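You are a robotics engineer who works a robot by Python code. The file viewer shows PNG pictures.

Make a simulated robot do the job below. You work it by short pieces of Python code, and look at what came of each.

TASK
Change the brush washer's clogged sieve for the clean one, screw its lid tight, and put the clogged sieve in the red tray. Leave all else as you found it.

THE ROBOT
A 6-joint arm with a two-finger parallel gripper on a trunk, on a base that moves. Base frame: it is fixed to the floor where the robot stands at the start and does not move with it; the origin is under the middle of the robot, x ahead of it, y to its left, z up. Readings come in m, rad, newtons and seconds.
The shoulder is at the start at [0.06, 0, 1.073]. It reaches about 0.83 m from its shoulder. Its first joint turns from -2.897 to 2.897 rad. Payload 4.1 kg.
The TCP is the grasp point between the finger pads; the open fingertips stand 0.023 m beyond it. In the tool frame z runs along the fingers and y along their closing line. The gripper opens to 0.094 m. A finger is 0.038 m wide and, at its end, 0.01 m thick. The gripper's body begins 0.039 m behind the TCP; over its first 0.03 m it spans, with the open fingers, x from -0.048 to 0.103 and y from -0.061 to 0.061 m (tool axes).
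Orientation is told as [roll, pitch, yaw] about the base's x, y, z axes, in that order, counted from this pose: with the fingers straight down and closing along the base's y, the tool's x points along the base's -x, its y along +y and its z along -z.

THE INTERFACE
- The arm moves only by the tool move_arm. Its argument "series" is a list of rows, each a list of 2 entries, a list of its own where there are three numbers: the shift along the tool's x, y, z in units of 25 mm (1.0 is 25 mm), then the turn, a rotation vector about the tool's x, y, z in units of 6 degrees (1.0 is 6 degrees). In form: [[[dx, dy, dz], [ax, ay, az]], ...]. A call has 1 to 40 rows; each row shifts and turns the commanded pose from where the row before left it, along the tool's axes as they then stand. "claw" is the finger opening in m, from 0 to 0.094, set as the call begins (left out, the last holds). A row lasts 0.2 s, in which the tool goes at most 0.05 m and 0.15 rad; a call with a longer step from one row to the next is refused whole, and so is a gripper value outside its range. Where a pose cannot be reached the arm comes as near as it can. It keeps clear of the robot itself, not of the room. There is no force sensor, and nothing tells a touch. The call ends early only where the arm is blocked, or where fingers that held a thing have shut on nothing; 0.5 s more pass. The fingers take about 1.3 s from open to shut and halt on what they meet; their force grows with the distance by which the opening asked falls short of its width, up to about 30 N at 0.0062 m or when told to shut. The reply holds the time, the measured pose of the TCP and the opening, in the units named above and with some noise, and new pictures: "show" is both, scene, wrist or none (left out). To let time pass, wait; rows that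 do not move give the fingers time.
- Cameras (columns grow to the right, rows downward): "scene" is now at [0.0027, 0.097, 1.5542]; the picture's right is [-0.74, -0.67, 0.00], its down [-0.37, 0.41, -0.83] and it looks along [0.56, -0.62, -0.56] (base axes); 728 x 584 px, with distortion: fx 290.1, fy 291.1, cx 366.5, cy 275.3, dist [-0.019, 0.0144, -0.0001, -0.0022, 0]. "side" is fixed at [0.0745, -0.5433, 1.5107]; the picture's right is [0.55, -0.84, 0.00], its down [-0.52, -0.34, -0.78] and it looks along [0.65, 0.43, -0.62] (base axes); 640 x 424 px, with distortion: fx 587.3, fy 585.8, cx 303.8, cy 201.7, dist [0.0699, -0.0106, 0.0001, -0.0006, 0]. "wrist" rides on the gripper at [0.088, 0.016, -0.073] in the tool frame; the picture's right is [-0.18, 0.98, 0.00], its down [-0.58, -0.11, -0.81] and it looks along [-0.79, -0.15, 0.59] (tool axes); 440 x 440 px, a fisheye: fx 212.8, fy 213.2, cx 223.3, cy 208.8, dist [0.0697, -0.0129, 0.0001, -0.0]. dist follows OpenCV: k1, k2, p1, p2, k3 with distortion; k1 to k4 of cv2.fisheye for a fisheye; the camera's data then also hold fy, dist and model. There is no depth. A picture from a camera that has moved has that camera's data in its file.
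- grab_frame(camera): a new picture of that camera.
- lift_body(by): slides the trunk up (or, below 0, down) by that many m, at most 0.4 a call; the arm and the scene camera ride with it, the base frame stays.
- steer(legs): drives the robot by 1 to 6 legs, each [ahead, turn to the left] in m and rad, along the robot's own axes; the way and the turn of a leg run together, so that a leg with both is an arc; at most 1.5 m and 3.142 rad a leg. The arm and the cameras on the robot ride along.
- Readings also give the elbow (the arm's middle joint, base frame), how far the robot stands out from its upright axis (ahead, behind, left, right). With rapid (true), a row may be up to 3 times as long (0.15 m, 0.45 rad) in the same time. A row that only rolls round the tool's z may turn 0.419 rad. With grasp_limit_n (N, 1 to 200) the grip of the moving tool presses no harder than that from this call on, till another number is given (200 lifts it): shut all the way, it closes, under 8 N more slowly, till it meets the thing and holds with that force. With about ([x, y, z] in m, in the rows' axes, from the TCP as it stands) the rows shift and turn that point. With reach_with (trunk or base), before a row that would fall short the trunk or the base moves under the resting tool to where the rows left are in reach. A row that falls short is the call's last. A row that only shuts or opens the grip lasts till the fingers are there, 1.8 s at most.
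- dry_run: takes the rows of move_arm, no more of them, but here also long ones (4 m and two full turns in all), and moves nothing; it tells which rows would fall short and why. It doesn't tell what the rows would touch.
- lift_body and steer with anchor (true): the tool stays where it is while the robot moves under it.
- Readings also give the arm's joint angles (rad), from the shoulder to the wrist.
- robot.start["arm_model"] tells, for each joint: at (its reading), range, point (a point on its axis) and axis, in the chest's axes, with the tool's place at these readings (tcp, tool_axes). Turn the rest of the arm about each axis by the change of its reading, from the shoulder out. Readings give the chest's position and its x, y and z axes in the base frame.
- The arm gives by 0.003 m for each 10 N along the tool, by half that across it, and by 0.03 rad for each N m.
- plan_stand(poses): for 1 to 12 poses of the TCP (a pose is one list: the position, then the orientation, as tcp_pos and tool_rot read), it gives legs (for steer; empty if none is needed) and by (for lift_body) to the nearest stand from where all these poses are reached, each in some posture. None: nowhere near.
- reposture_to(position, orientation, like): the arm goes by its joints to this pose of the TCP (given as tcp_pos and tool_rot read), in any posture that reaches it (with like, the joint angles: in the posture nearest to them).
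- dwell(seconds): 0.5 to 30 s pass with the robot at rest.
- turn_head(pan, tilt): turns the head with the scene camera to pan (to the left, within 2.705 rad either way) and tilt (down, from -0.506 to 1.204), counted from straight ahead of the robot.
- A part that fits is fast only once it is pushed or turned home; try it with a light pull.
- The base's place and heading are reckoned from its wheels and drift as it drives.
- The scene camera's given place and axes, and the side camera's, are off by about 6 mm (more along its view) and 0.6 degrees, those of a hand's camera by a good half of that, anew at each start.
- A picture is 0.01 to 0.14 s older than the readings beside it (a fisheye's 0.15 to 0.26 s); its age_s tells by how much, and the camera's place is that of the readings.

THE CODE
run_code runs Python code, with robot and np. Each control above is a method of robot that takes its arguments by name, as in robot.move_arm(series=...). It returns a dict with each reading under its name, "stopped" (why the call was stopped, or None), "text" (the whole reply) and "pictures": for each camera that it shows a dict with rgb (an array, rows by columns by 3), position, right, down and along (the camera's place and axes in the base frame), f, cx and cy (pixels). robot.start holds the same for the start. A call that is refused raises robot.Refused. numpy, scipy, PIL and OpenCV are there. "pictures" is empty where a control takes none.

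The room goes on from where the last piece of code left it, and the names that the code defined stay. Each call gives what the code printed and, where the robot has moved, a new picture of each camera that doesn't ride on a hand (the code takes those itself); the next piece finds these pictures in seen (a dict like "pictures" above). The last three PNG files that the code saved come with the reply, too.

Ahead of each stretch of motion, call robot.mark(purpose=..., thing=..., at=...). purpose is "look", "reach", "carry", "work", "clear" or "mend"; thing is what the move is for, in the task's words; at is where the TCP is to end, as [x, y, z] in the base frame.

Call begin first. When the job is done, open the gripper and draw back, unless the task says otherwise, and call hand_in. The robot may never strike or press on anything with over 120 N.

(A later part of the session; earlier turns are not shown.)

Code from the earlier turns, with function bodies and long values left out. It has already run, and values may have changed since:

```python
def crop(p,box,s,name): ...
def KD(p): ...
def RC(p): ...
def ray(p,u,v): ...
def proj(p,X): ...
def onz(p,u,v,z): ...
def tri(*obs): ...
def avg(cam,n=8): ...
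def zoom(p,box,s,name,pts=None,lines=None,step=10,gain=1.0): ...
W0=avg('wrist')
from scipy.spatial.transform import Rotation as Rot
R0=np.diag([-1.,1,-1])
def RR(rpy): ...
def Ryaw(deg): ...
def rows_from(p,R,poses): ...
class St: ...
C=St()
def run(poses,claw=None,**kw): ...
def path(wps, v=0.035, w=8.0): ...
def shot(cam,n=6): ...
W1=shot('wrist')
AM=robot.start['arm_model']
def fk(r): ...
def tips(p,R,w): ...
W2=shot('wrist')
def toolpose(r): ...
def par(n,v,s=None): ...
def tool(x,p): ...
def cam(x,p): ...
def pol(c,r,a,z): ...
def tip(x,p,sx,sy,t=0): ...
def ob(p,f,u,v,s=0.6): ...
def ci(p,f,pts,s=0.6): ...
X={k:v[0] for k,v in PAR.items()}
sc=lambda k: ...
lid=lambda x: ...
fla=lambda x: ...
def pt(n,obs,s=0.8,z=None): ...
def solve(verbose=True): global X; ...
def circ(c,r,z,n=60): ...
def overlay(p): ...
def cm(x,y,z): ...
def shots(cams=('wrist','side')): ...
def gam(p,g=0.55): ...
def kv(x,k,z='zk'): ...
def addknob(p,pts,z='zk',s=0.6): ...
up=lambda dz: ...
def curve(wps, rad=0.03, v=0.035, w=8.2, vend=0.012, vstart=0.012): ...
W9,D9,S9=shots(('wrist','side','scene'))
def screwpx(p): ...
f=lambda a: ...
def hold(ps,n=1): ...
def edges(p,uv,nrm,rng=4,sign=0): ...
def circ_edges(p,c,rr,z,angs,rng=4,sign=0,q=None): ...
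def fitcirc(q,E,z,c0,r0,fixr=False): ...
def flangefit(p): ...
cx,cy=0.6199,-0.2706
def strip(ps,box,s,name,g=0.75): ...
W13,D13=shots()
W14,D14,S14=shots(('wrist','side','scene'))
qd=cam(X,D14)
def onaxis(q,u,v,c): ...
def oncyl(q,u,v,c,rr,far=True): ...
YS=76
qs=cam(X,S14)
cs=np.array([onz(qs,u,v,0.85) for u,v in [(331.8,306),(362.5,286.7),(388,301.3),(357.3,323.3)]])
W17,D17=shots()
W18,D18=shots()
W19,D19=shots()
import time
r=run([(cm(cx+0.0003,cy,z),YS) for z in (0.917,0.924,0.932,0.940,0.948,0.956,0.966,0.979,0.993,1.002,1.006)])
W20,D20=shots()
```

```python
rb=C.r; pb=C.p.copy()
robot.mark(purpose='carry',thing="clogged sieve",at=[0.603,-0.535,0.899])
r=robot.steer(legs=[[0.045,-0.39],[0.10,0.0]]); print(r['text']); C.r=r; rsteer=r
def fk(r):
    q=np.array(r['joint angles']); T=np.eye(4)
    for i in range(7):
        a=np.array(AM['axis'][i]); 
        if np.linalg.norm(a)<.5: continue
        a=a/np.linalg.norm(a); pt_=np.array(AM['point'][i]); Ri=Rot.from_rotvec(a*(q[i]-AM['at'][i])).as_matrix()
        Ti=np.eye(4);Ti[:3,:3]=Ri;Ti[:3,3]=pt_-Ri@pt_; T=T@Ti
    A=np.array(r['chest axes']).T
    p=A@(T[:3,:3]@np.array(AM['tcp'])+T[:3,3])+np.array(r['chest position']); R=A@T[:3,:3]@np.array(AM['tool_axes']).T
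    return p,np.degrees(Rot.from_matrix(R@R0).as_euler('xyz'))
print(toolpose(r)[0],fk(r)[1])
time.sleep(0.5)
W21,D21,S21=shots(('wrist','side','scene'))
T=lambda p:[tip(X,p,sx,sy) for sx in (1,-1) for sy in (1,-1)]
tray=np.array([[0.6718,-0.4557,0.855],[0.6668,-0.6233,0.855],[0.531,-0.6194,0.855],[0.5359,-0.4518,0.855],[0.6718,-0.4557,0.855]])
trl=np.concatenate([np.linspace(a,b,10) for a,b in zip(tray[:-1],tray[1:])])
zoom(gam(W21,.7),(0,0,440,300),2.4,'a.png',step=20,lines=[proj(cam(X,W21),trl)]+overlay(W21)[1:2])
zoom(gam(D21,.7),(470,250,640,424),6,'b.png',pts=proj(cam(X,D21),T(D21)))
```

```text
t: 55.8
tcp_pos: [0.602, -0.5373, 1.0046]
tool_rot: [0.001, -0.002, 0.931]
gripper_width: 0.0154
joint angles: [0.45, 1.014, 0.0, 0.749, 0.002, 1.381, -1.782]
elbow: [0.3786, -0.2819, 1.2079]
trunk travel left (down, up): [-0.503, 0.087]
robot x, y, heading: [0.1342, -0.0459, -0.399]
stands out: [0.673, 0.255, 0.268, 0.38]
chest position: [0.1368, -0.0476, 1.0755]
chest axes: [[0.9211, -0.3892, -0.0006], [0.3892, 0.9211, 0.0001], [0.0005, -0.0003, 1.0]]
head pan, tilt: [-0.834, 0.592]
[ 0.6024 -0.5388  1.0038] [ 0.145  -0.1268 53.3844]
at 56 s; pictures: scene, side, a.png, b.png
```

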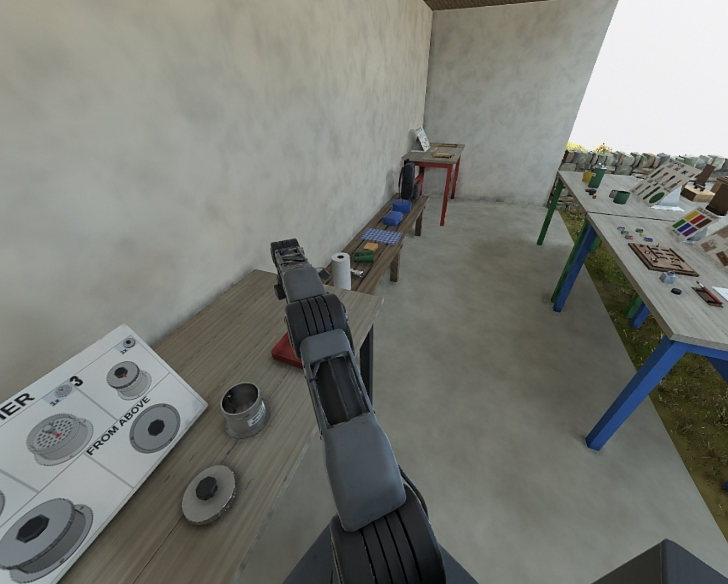

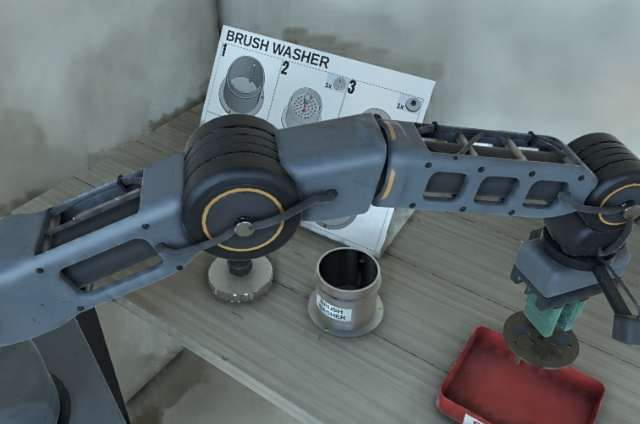

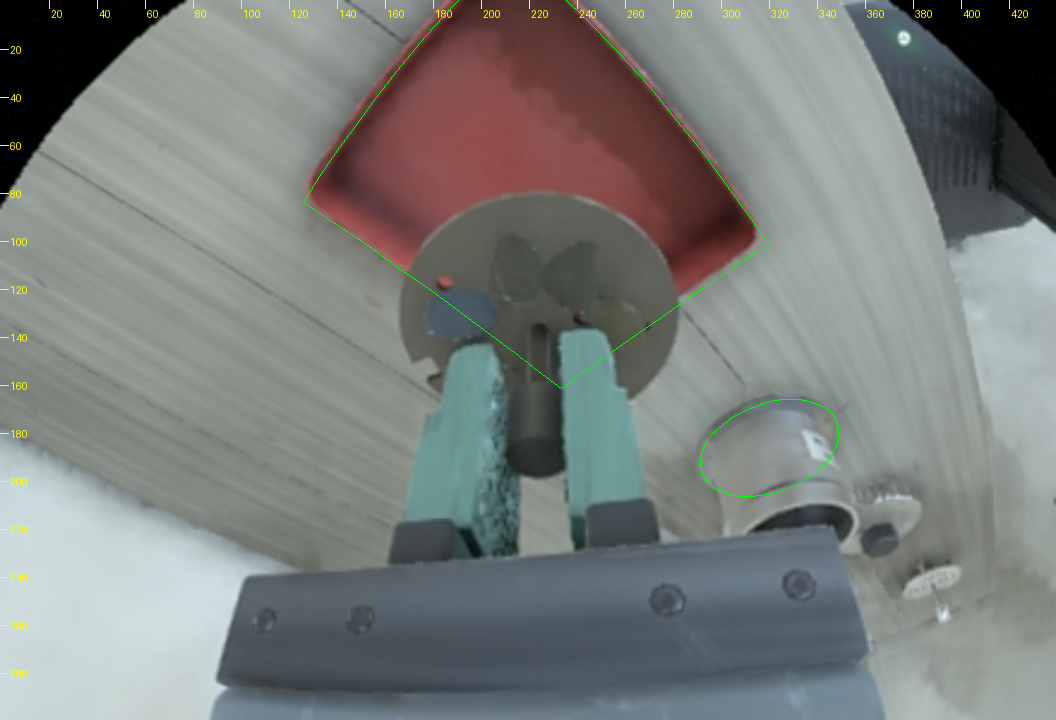

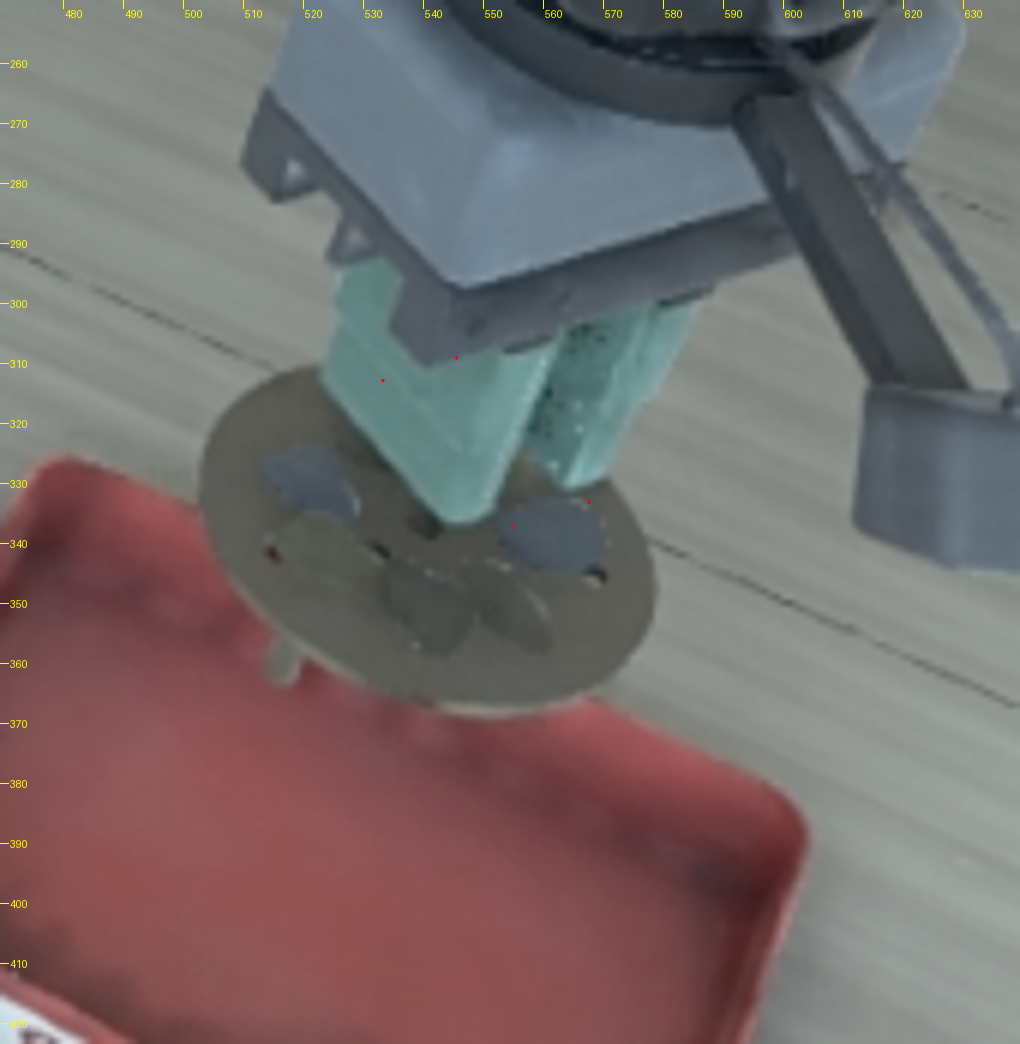

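```python
OFF=np.zeros(3); C.p=np.array([0.6022,-0.5387,1.005]); C.yaw=53.35; C.R=RR(np.radians([0.11,-0.15,53.35]))
TX,TY=0.602,-0.538
ps=curve([(cm(TX,TY,0.915),90),(cm(TX,TY,0.8995),90)],rad=0.005,v=0.025,vend=0.003)
r=run(hold(ps)); print(toolpose(r)[0],fk(r)[1])
time.sleep(0.5)
W22,D22=shots()
strip((W21,W22),(120,10,320,240),4,'a.png')
zoom(gam(D22,.7),(440,290,620,424),6,'b.png',pts=proj(cam(X,D22),T(D22)))
```

```text
cmd [ 0.602  -0.538   0.8995] 90.0 | meas [ 0.6006 -0.5375  0.9002] [ 0.11  0.   89.84] w 0.0154 q [0.45, 1.126, 0.0, 0.853, -0.002, 1.164, -2.419] chest [0.1362, -0.0469, 1.0757] t 58.0 stopped None
[ 0.6007 -0.5385  0.9003] [ 0.1269  0.0266 89.9092]
at 58 s; pictures: scene, side, a.png, b.png
```

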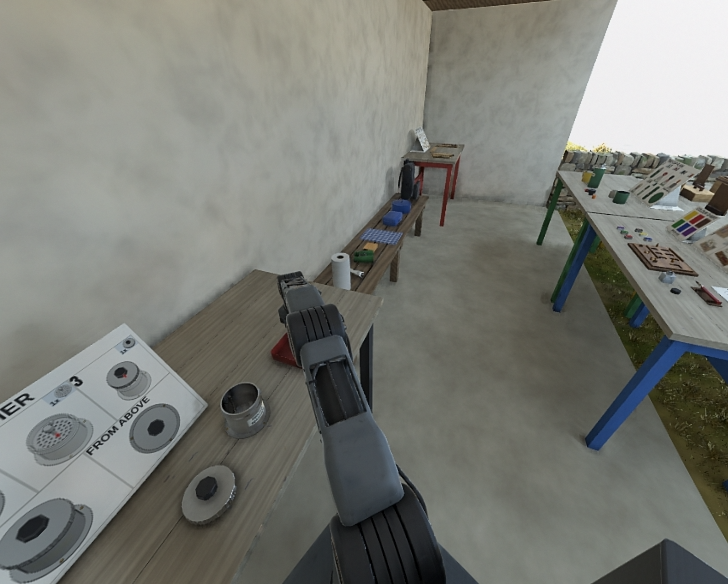

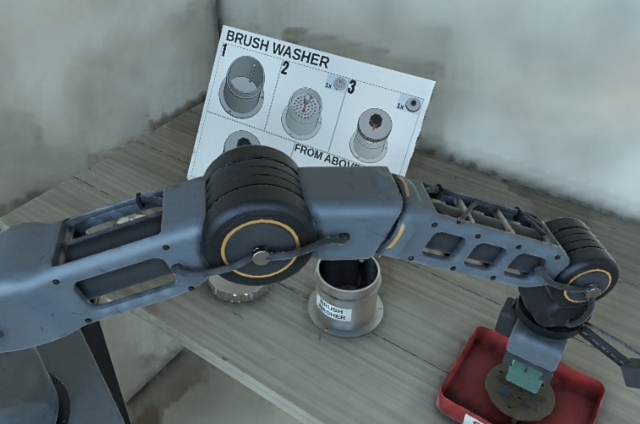

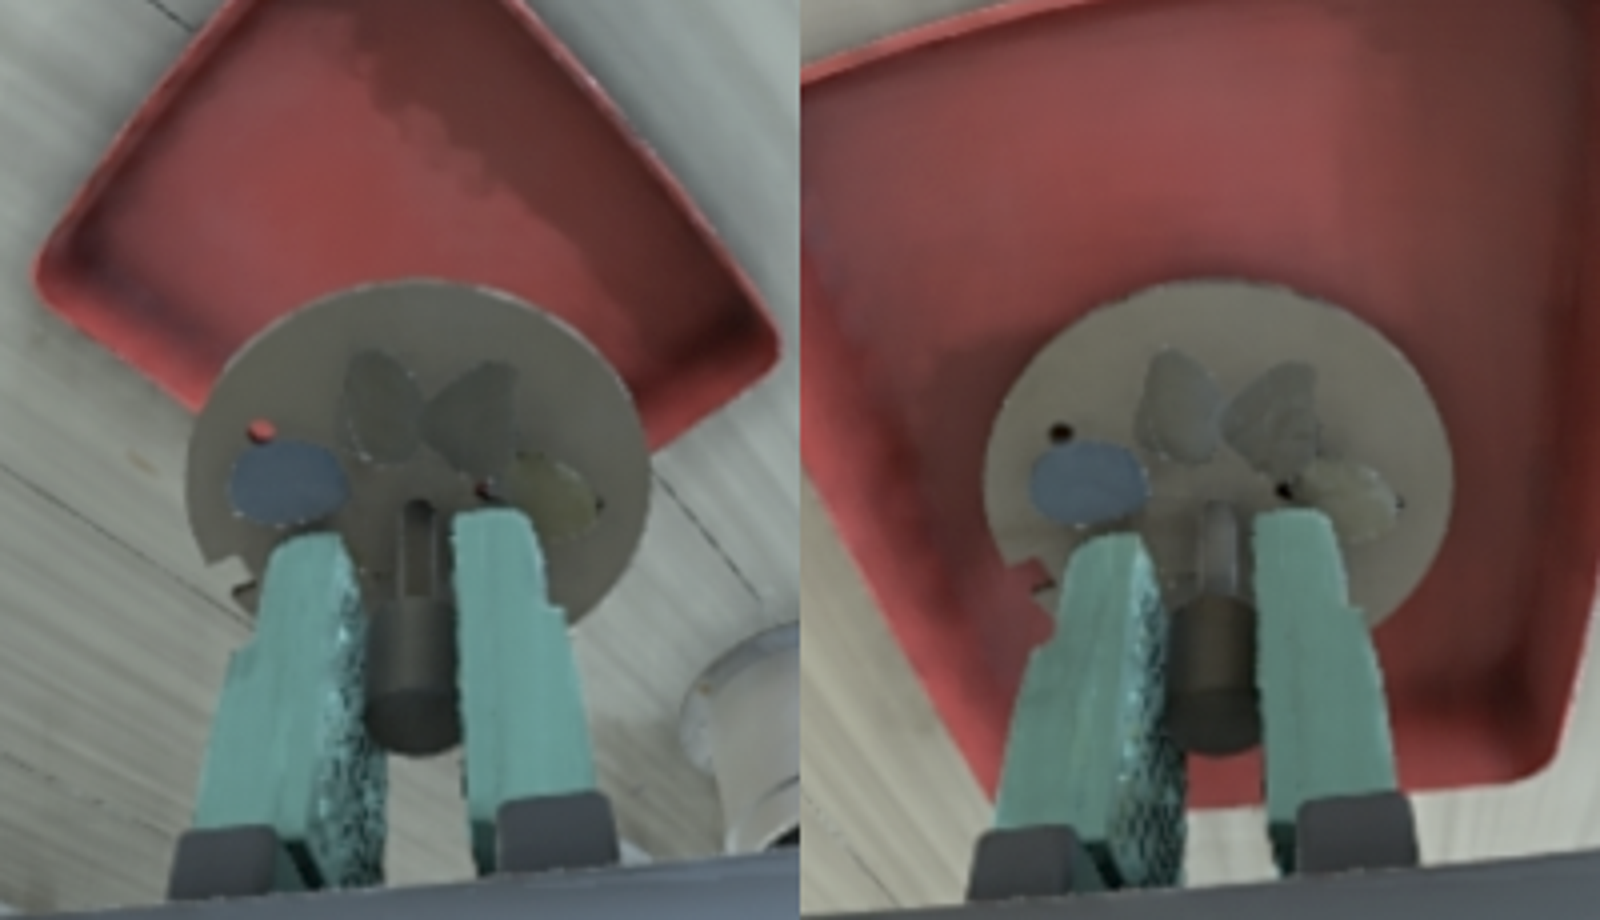

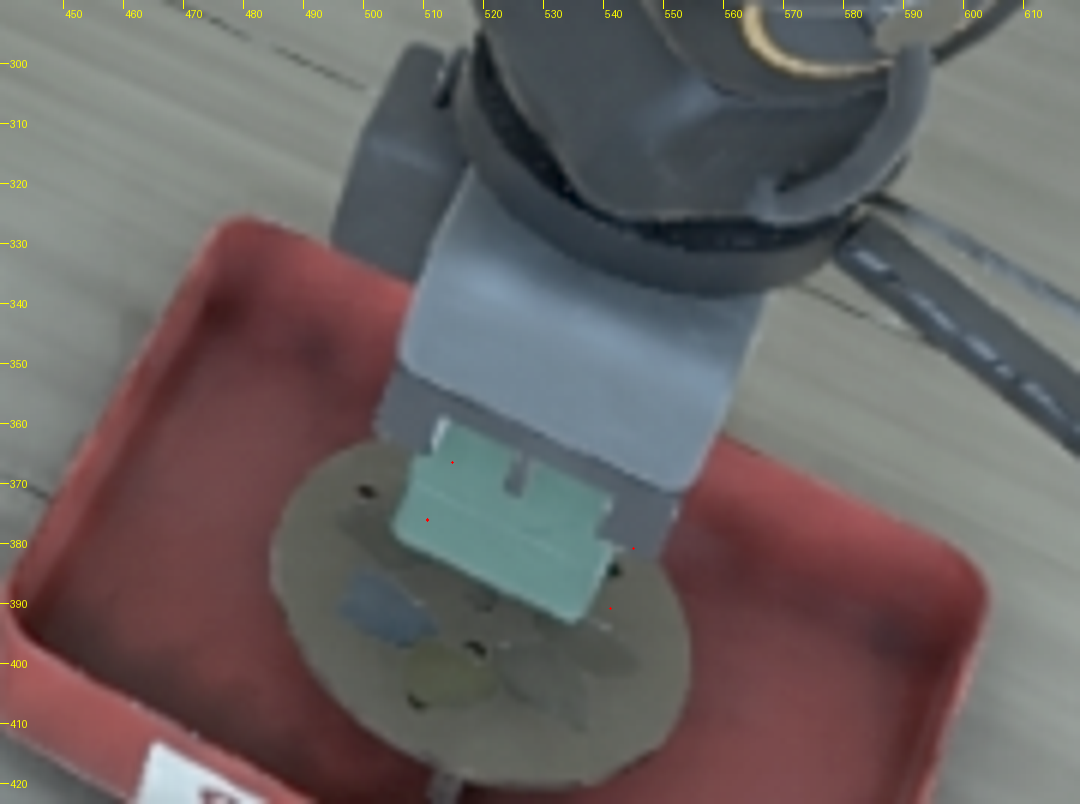

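```python
robot.mark(purpose='clear',thing="clogged sieve",at=[TX,TY,0.96])
r=run([(C.p,90)],claw=0.04)
time.sleep(0.3)
W23,D23=shots()
SX,SY=0.555,0.103
robot.mark(purpose='reach',thing="clean sieve",at=[SX,SY,0.898])
ps=curve([(cm(TX,TY,0.985),90),(cm(SX,SY,0.985),178),(cm(SX,SY,0.94),178)],rad=[0.045,0.03],v=0.046,vstart=0.014,vend=0.006)
print(len(ps))
r=run(hold(ps,1)); print(toolpose(r)[0],fk(r)[1])
time.sleep(0.6)
W24,D24=shots()
strip((W22,W23),(120,10,320,240),4,'a.png')
zoom(gam(W24,.8),(150,45,300,195),7,'b.png')
zoom(gam(D24,.7),(80,140,200,260),8,'c.png',pts=proj(cam(X,D24),T(D24)))
```

```text
cmd [ 0.602  -0.538   0.8995] 90 | meas [ 0.6012 -0.536   0.8991] [ 0.11  0.   89.84] w 0.0403 q [0.449, 1.126, 0.0, 0.857, -0.002, 1.161, -2.417] chest [0.1364, -0.047, 1.0756] t 59.6 stopped None
22
cmd [0.555 0.103 0.94 ] 178.0 | meas [0.5537 0.1045 0.9389] [ -0.11   0.11 177.96] w 0.0403 q [-0.85, 0.407, 0.0, 2.028, 0.0, 0.705, -2.658] chest [0.1364, -0.0469, 1.0756] t 64.4 stopped None
[0.555  0.1036 0.9384] [ -0.0322   0.087  178.0441]
at 64 s; pictures: scene, side, a.png, b.png, c.png
```

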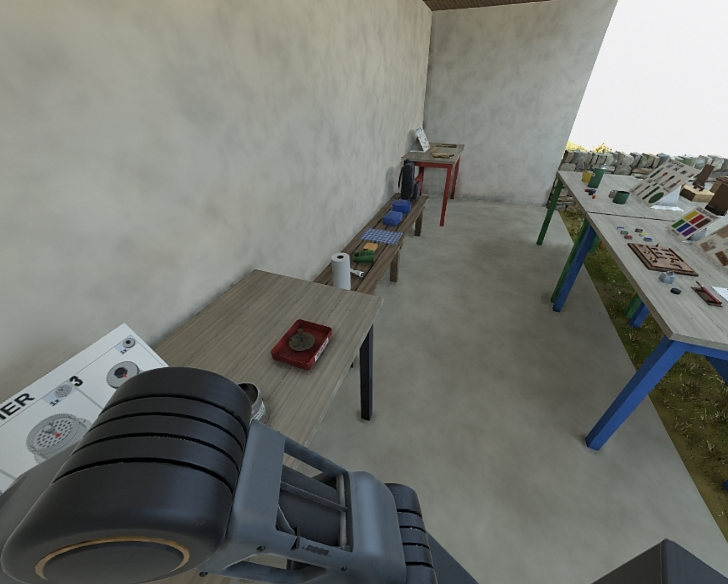

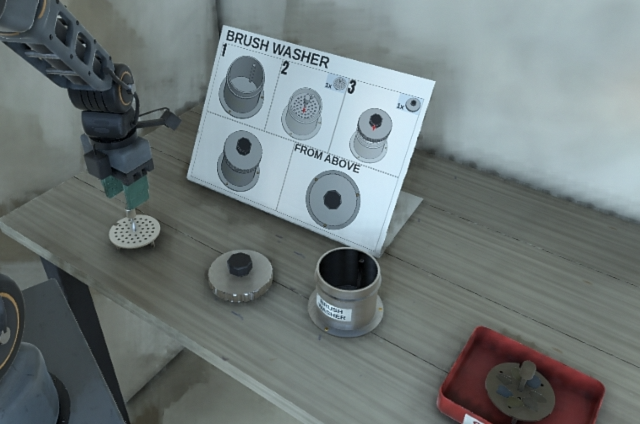

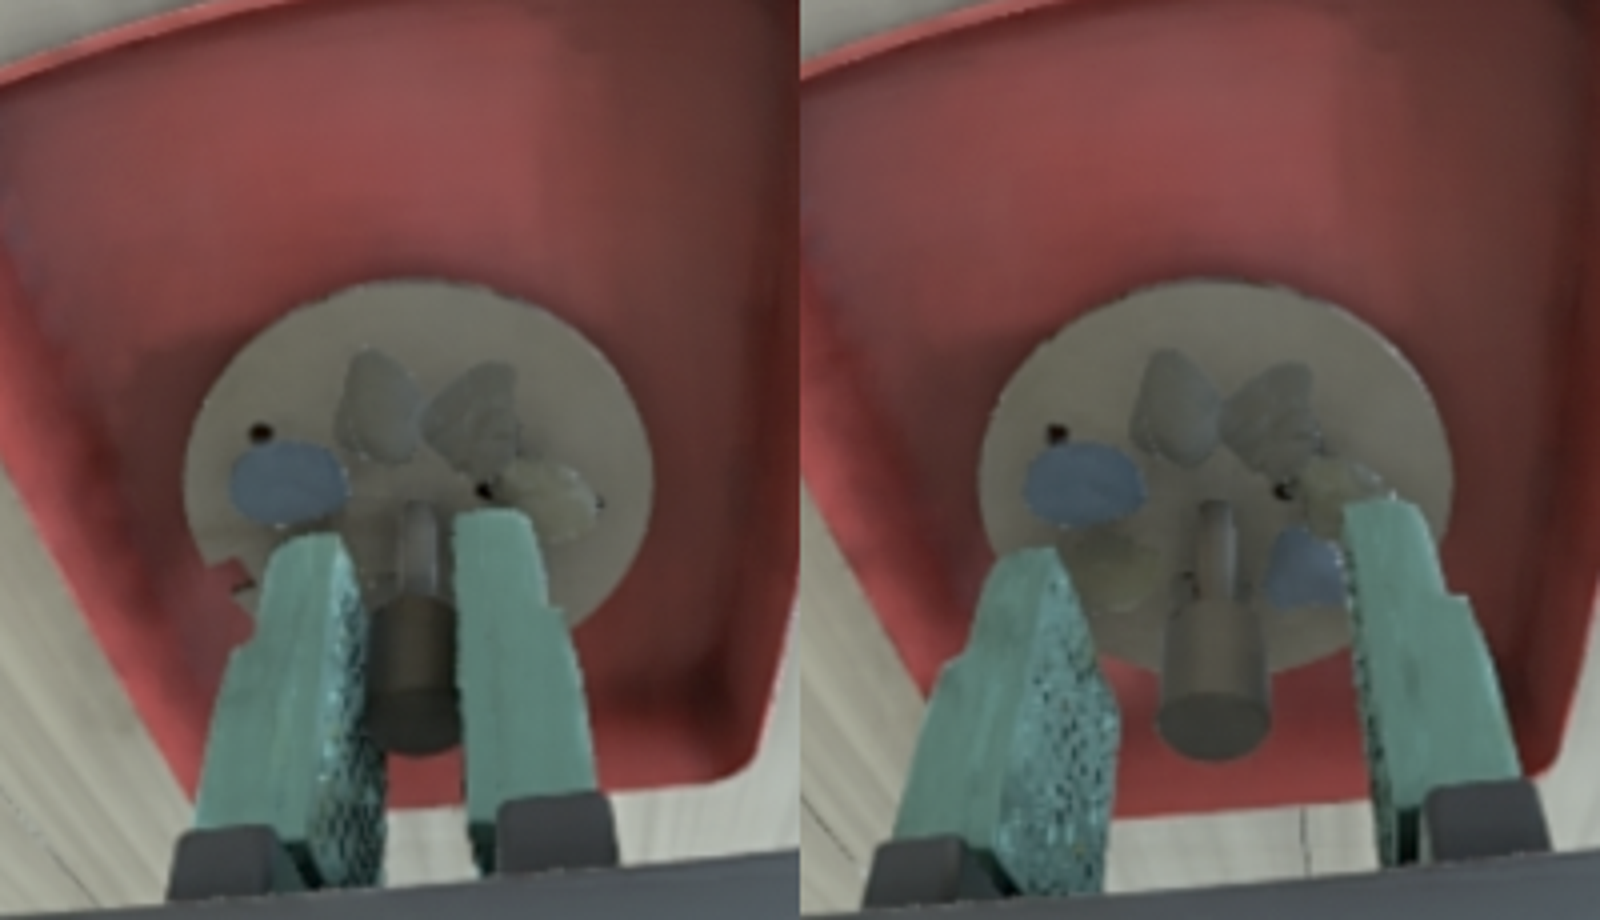

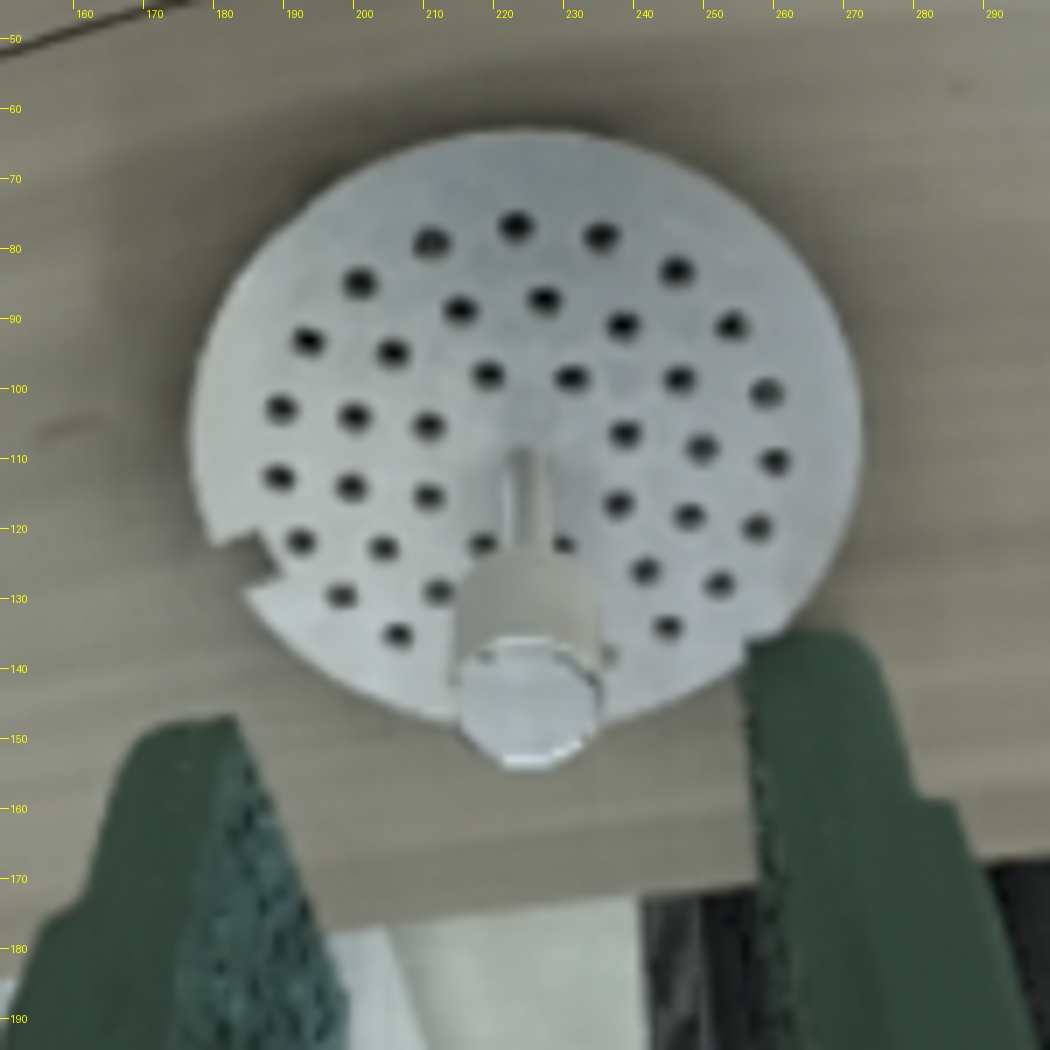

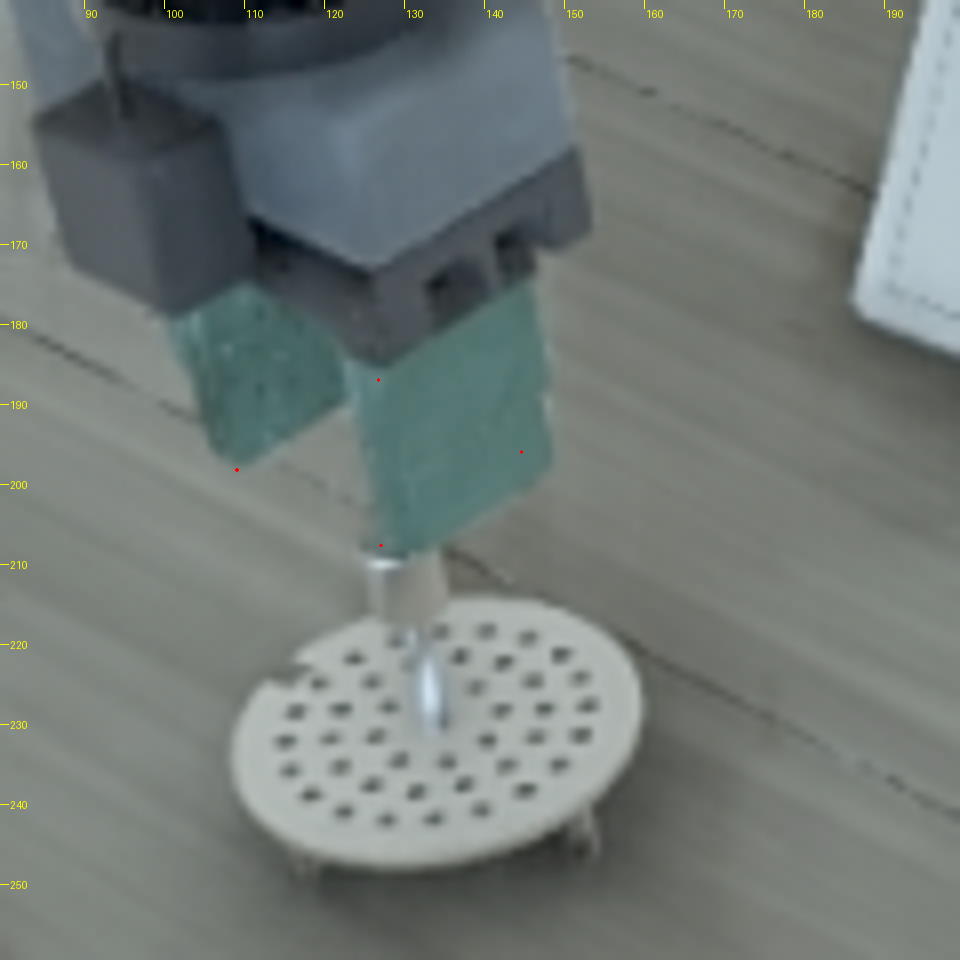

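```python
def hcam(p):
    q=dict(p); q['tool']=(np.zeros(3),Ryaw(0)); q['id']=-1; return cam(X,q)
def discfit(p,z0,c0=(0,0),angs=np.r_[np.arange(70,275,5)],r0=0.041,rng=4,sign=0):
    q=hcam(p); c=np.array(c0,float); rr=r0
    for it in range(2):
        E=circ_edges(p,c,rr,z0,np.radians(angs),rng if it==0 else 1.5,sign,q); x,sd=fitcirc(q,E,z0,c,rr); c,rr=x[:2],x[2]
    return c,rr,sd,E
def rescale(p,c,z,rr,rtrue):
    o=hcam(p)['position']; return o+(np.array([*c,z])-o)*rtrue/rr
for p in (W20,W21,W22):
    for z in (-0.05,-0.053,-0.056): print(z,discfit(p,z)[:3])
c,rr,sd,E=discfit(W24,-0.092,angs=np.r_[np.arange(60,275,5),np.arange(297,345,5)]); print(c,rr,sd)
for rt in (0.040,0.0405,0.041,0.0415): print(rt,rescale(W24,c,-0.092,rr,rt))
q=hcam(W24)
N=np.array([onz(q,u,v,-0.092)[:2]-c for u,v in [(179.8,122.5),(186.3,120),(190.2,126.7),(184.3,129)]]); print(np.degrees(np.arctan2(N[:,1],N[:,0])),np.linalg.norm(N,axis=1))
print('knob',onaxis(q,225,145,c))
c21,r21,_,E21=discfit(W22,-0.053)
zoom(gam(W22,.7),(160,130,200,170),22,'a.png',step=2)
zoom(gam(W24,.8),(170,105,210,145),22,'b.png',step=2,pts=E[:,:2])
zoom(gam(W22,.7),(155,70,295,210),7,'c.png',pts=E21[:,:2])
```

```text
-0.05 (array([-0.0024,  0.0002]), np.float64(0.04070780391445935), np.float64(0.0004939123818620431))
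-0.053 (array([-0.0004, -0.0001]), np.float64(0.041658698916762826), np.float64(0.00045259917975865656))
-0.056 (array([ 0.0016, -0.0005]), np.float64(0.0426305176130966), np.float64(0.00045603417629840965))
-0.05 (array([-0.0017,  0.0002]), np.float64(0.04081367995079204), np.float64(0.00039071677880431557))
-0.053 (array([ 0.0004, -0.0002]), np.float64(0.04178195145993874), np.float64(0.0004039416096161527))
-0.056 (array([ 0.0023, -0.0006]), np.float64(0.042758408653232945), np.float64(0.00041914781268049444))
-0.05 (array([-0.0019,  0.0003]), np.float64(0.040891105804656915), np.float64(0.0002236709766794384))
-0.053 (array([ 0.0001, -0.0001]), np.float64(0.04187033896464068), np.float64(0.0002319001298747167))
-0.056 (array([ 0.0021, -0.0005]), np.float64(0.04285324934424601), np.float64(0.00023883961516953483))
[-0.0001  0.0003] 0.040852675769162516 0.0003268257251635868
0.04 [-0.0019  0.0006 -0.0885]
0.0405 [-0.0008  0.0004 -0.0906]
0.041 [ 0.0002  0.0002 -0.0926]
0.0415 [ 0.0013  0.     -0.0946]
[-85.3058 -86.361  -73.7309 -74.4617] [0.0412 0.0346 0.0345 0.0406]
knob [-0.0001  0.0005 -0.043 ]
at 64 s; pictures: a.png, b.png, c.png
```

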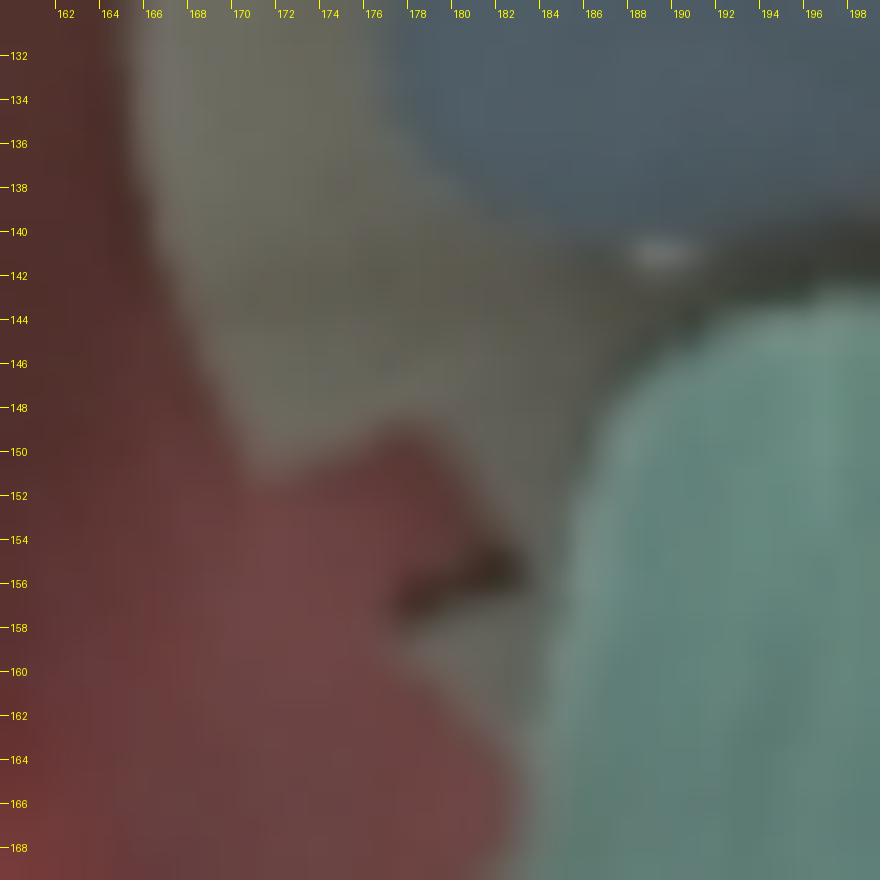

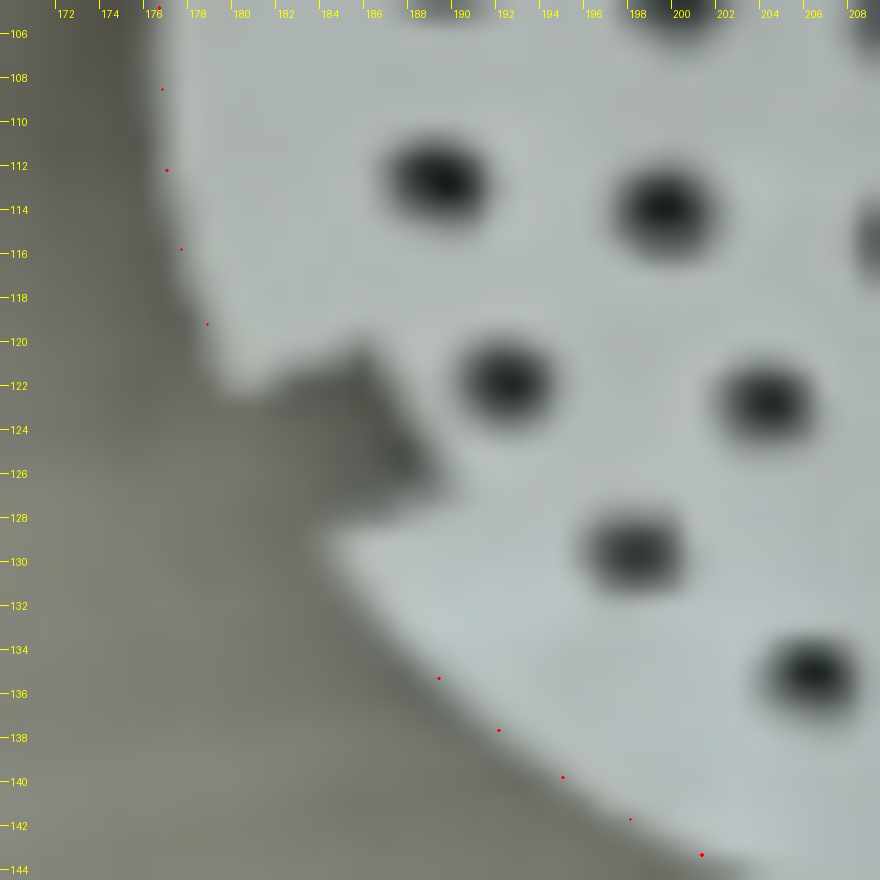

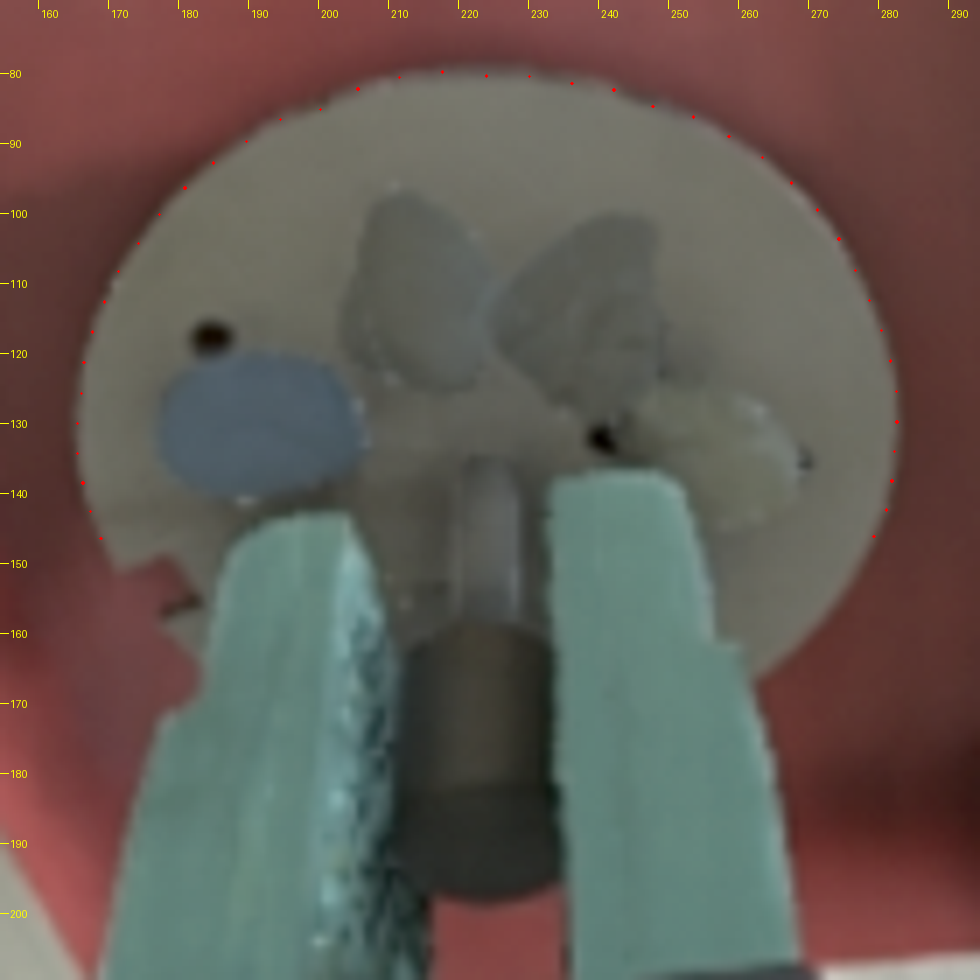

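```python
SX,SY=0.5547,0.1027
r=run(hold(curve([(cm(SX,SY,0.8985),178)],v=0.02,vstart=0.008,vend=0.004))); print(toolpose(r)[0],fk(r)[1])
time.sleep(0.6)
W25,=shots(('wrist',))
c,rr,sd,E=discfit(W25,-0.053); c23,r23,_,_=discfit(W23,-0.053); print(c,rr,sd,c23,r23)
d=rescale(W25,c,-0.053,rr,0.0412); print(d,rescale(W23,c23,-0.053,r23,0.0412))
if np.linalg.norm(d[:2])<0.0018:
    r=run([(C.p,178)],claw=0.0); print(toolpose(r)[0],fk(r)[1])
time.sleep(0.4)
W26,D26=shots()
print(discfit(W26,-0.053)[:3])
strip((W23,W25),(140,60,310,220),5,'a.png');strip((W22,W26),(140,60,310,220),5,'b.png')
```

```text
cmd [0.5547 0.1027 0.8985] 178.0 | meas [0.5543 0.104  0.896 ] [ -0.11   0.23 177.96] w 0.0403 q [-0.848, 0.504, 0.0, 2.037, 0.0, 0.597, -2.658] chest [0.1364, -0.0469, 1.0756] t 66.1 stopped None
[0.5553 0.1028 0.8972] [ -0.0871   0.1854 177.9297]
[ 0.0003 -0.0006] 0.04135857276234828 0.0003050149874334919 [ 0.0004 -0.0007] 0.042380062797235656
[-0.     -0.0005 -0.0525] [-0.002  -0.0002 -0.0494]
cmd [0.5547 0.1027 0.8985] 178 | meas [0.5544 0.1041 0.8961] [ -0.11   0.23 177.96] w 0.0151 q [-0.848, 0.504, 0.0, 2.037, 0.002, 0.597, -2.658] chest [0.1364, -0.0469, 1.0756] t 67.3 stopped None
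[0.5552 0.103  0.8972] [ -0.1444   0.1552 177.835 ]
(array([0.001 , 0.0002]), np.float64(0.04164844500648653), np.float64(0.0002550367351639023))
at 67 s; pictures: scene, side, a.png, b.png
```

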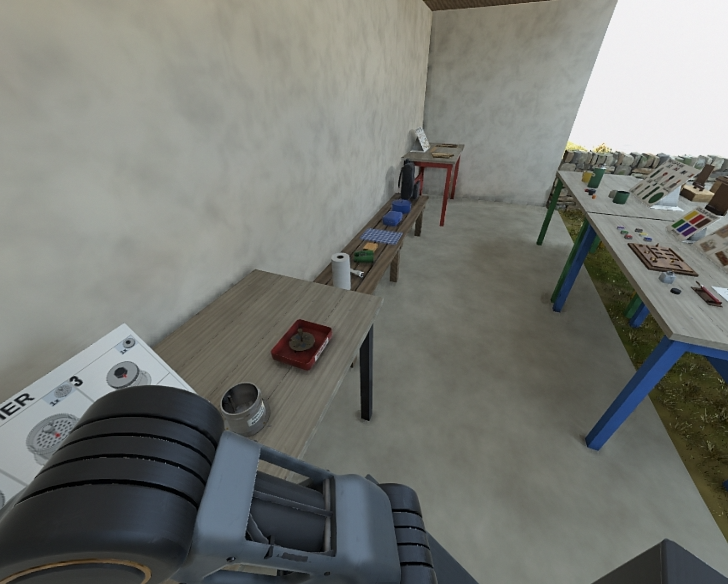

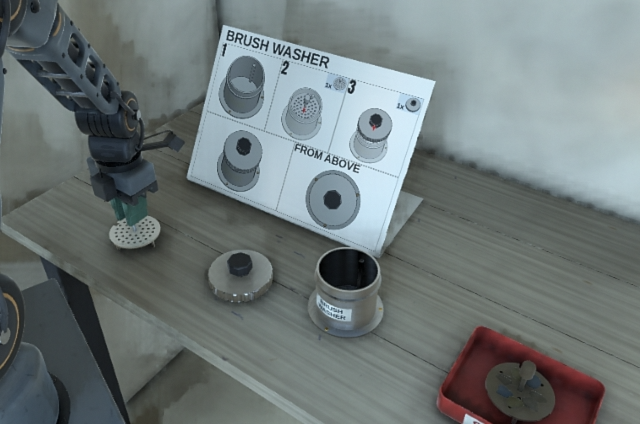

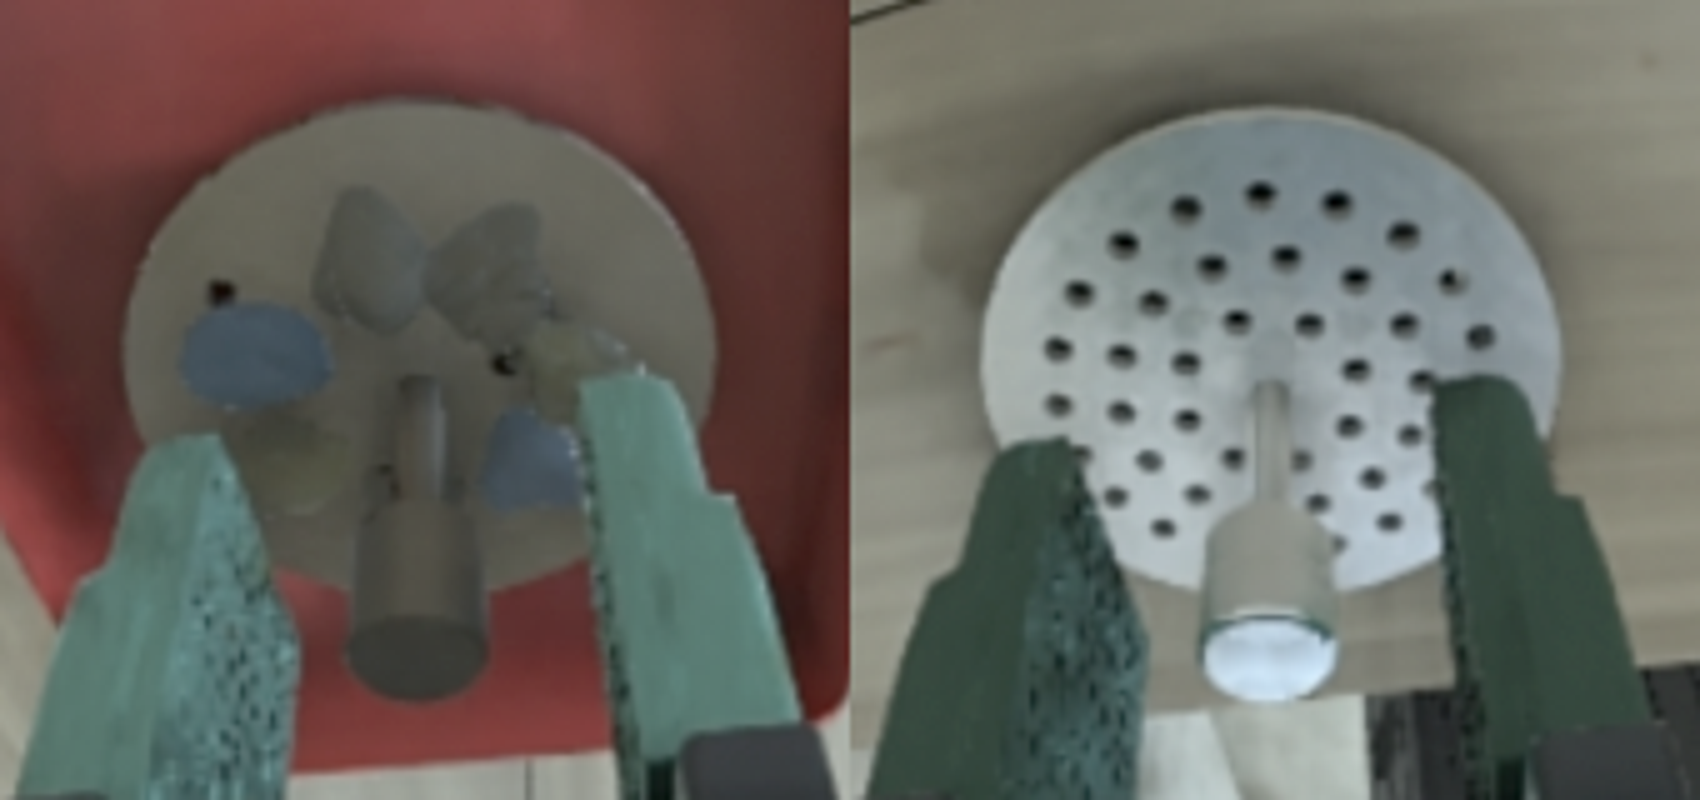

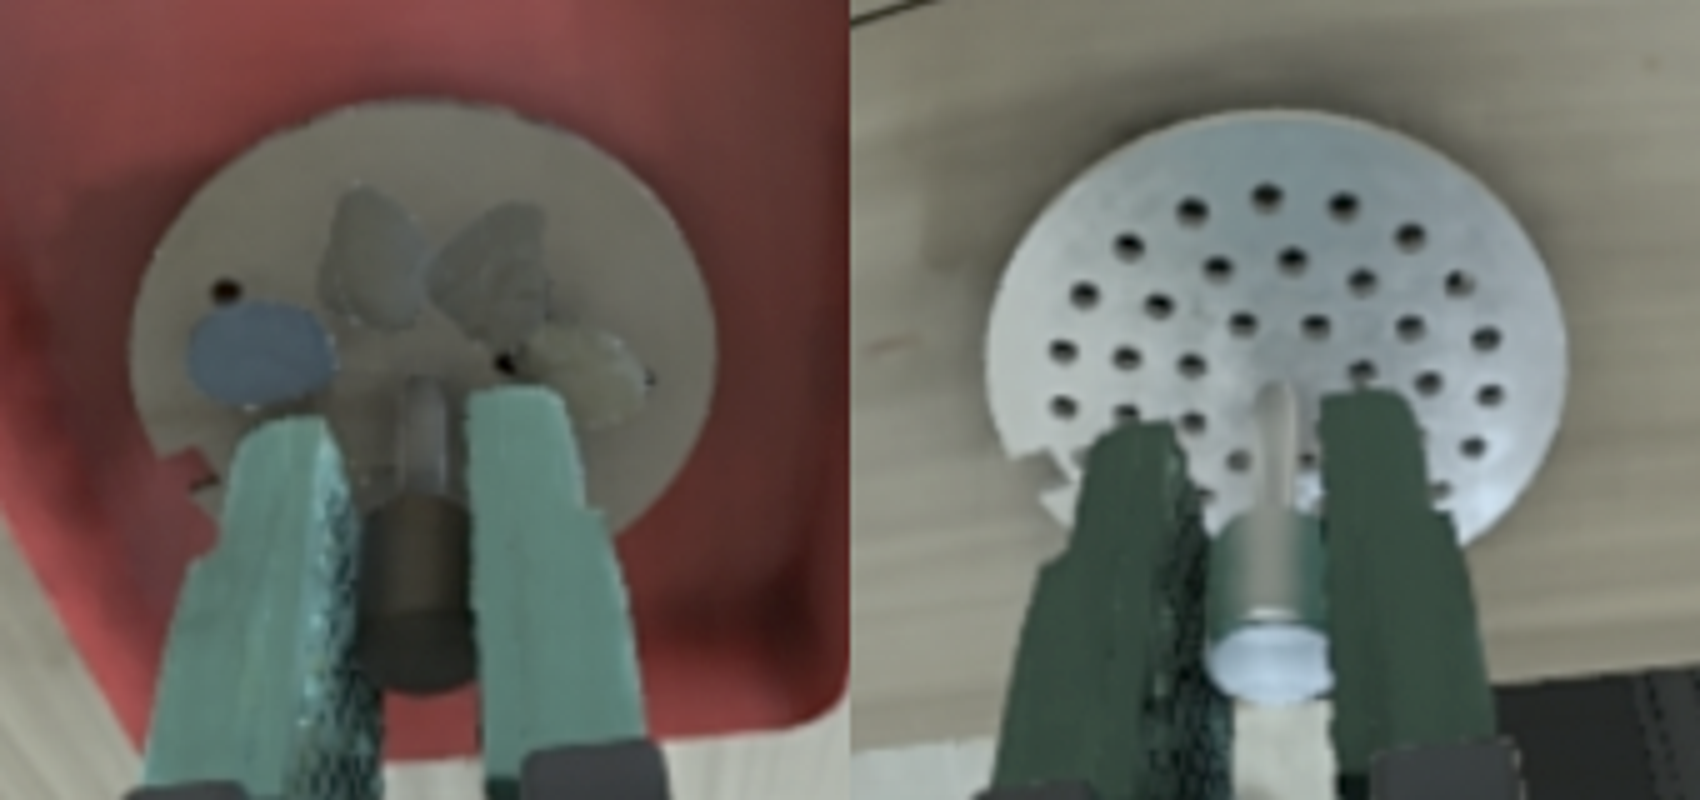

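```python
OFF=np.array([0,0,-0.001])
robot.mark(purpose='carry',thing="clean sieve",at=[cx,cy,0.903])
ps=curve([(cm(SX,SY,1.0),178),(cm(cx,cy,1.02),77),(cm(cx,cy,0.992),77)],rad=[0.05,0.03],v=0.04,vstart=0.008,vend=0.005)
print(len(ps))
r=run(hold(ps,1)); print(toolpose(r)[0],fk(r)[1])
time.sleep(0.6)
W27,D27=shots()
print(discfit(W27,-0.053)[:3])
for p in (W20,W27): print(flangefit(p),screwpx(p))
strip((W20,W27),(140,15,310,200),5,'a.png');strip((D20,D27),(300,205,400,325),8,'b.png')
```

```text
21
cmd [ 0.6199 -0.2706  0.993 ] 77.0 | meas [ 0.6202 -0.2704  0.9923] [-0.06 -0.11 77.06] w 0.0151 q [0.035, 0.483, 0.0, 1.707, 0.003, 0.951, -1.784] chest [0.1364, -0.047, 1.0756] t 72.0 stopped None
[ 0.6203 -0.2707  0.9924] [-0.0634 -0.1224 77.1601]
(array([0.0012, 0.0002]), np.float64(0.04173680931475235), np.float64(0.00041694546423150735))
(array([ 0.6197, -0.2696,  0.0578]), array([-0.0001,  0.001 ]), np.float64(0.00017)) {120: (array([267.2182,  62.2805]), array([266.2955,  61.711 ])), -120: (array([185.9264,  51.312 ]), array([185.9867,  50.6067]))}
(array([ 0.6197, -0.2724,  0.0576]), array([-0.0006, -0.0018]), np.float64(0.00015)) {120: (array([269.7879,  63.684 ]), array([269.8618,  65.4087])), -120: (array([185.0981,  50.5823]), array([186.1336,  52.0707]))}
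at 72 s; pictures: scene, side, a.png, b.png
```

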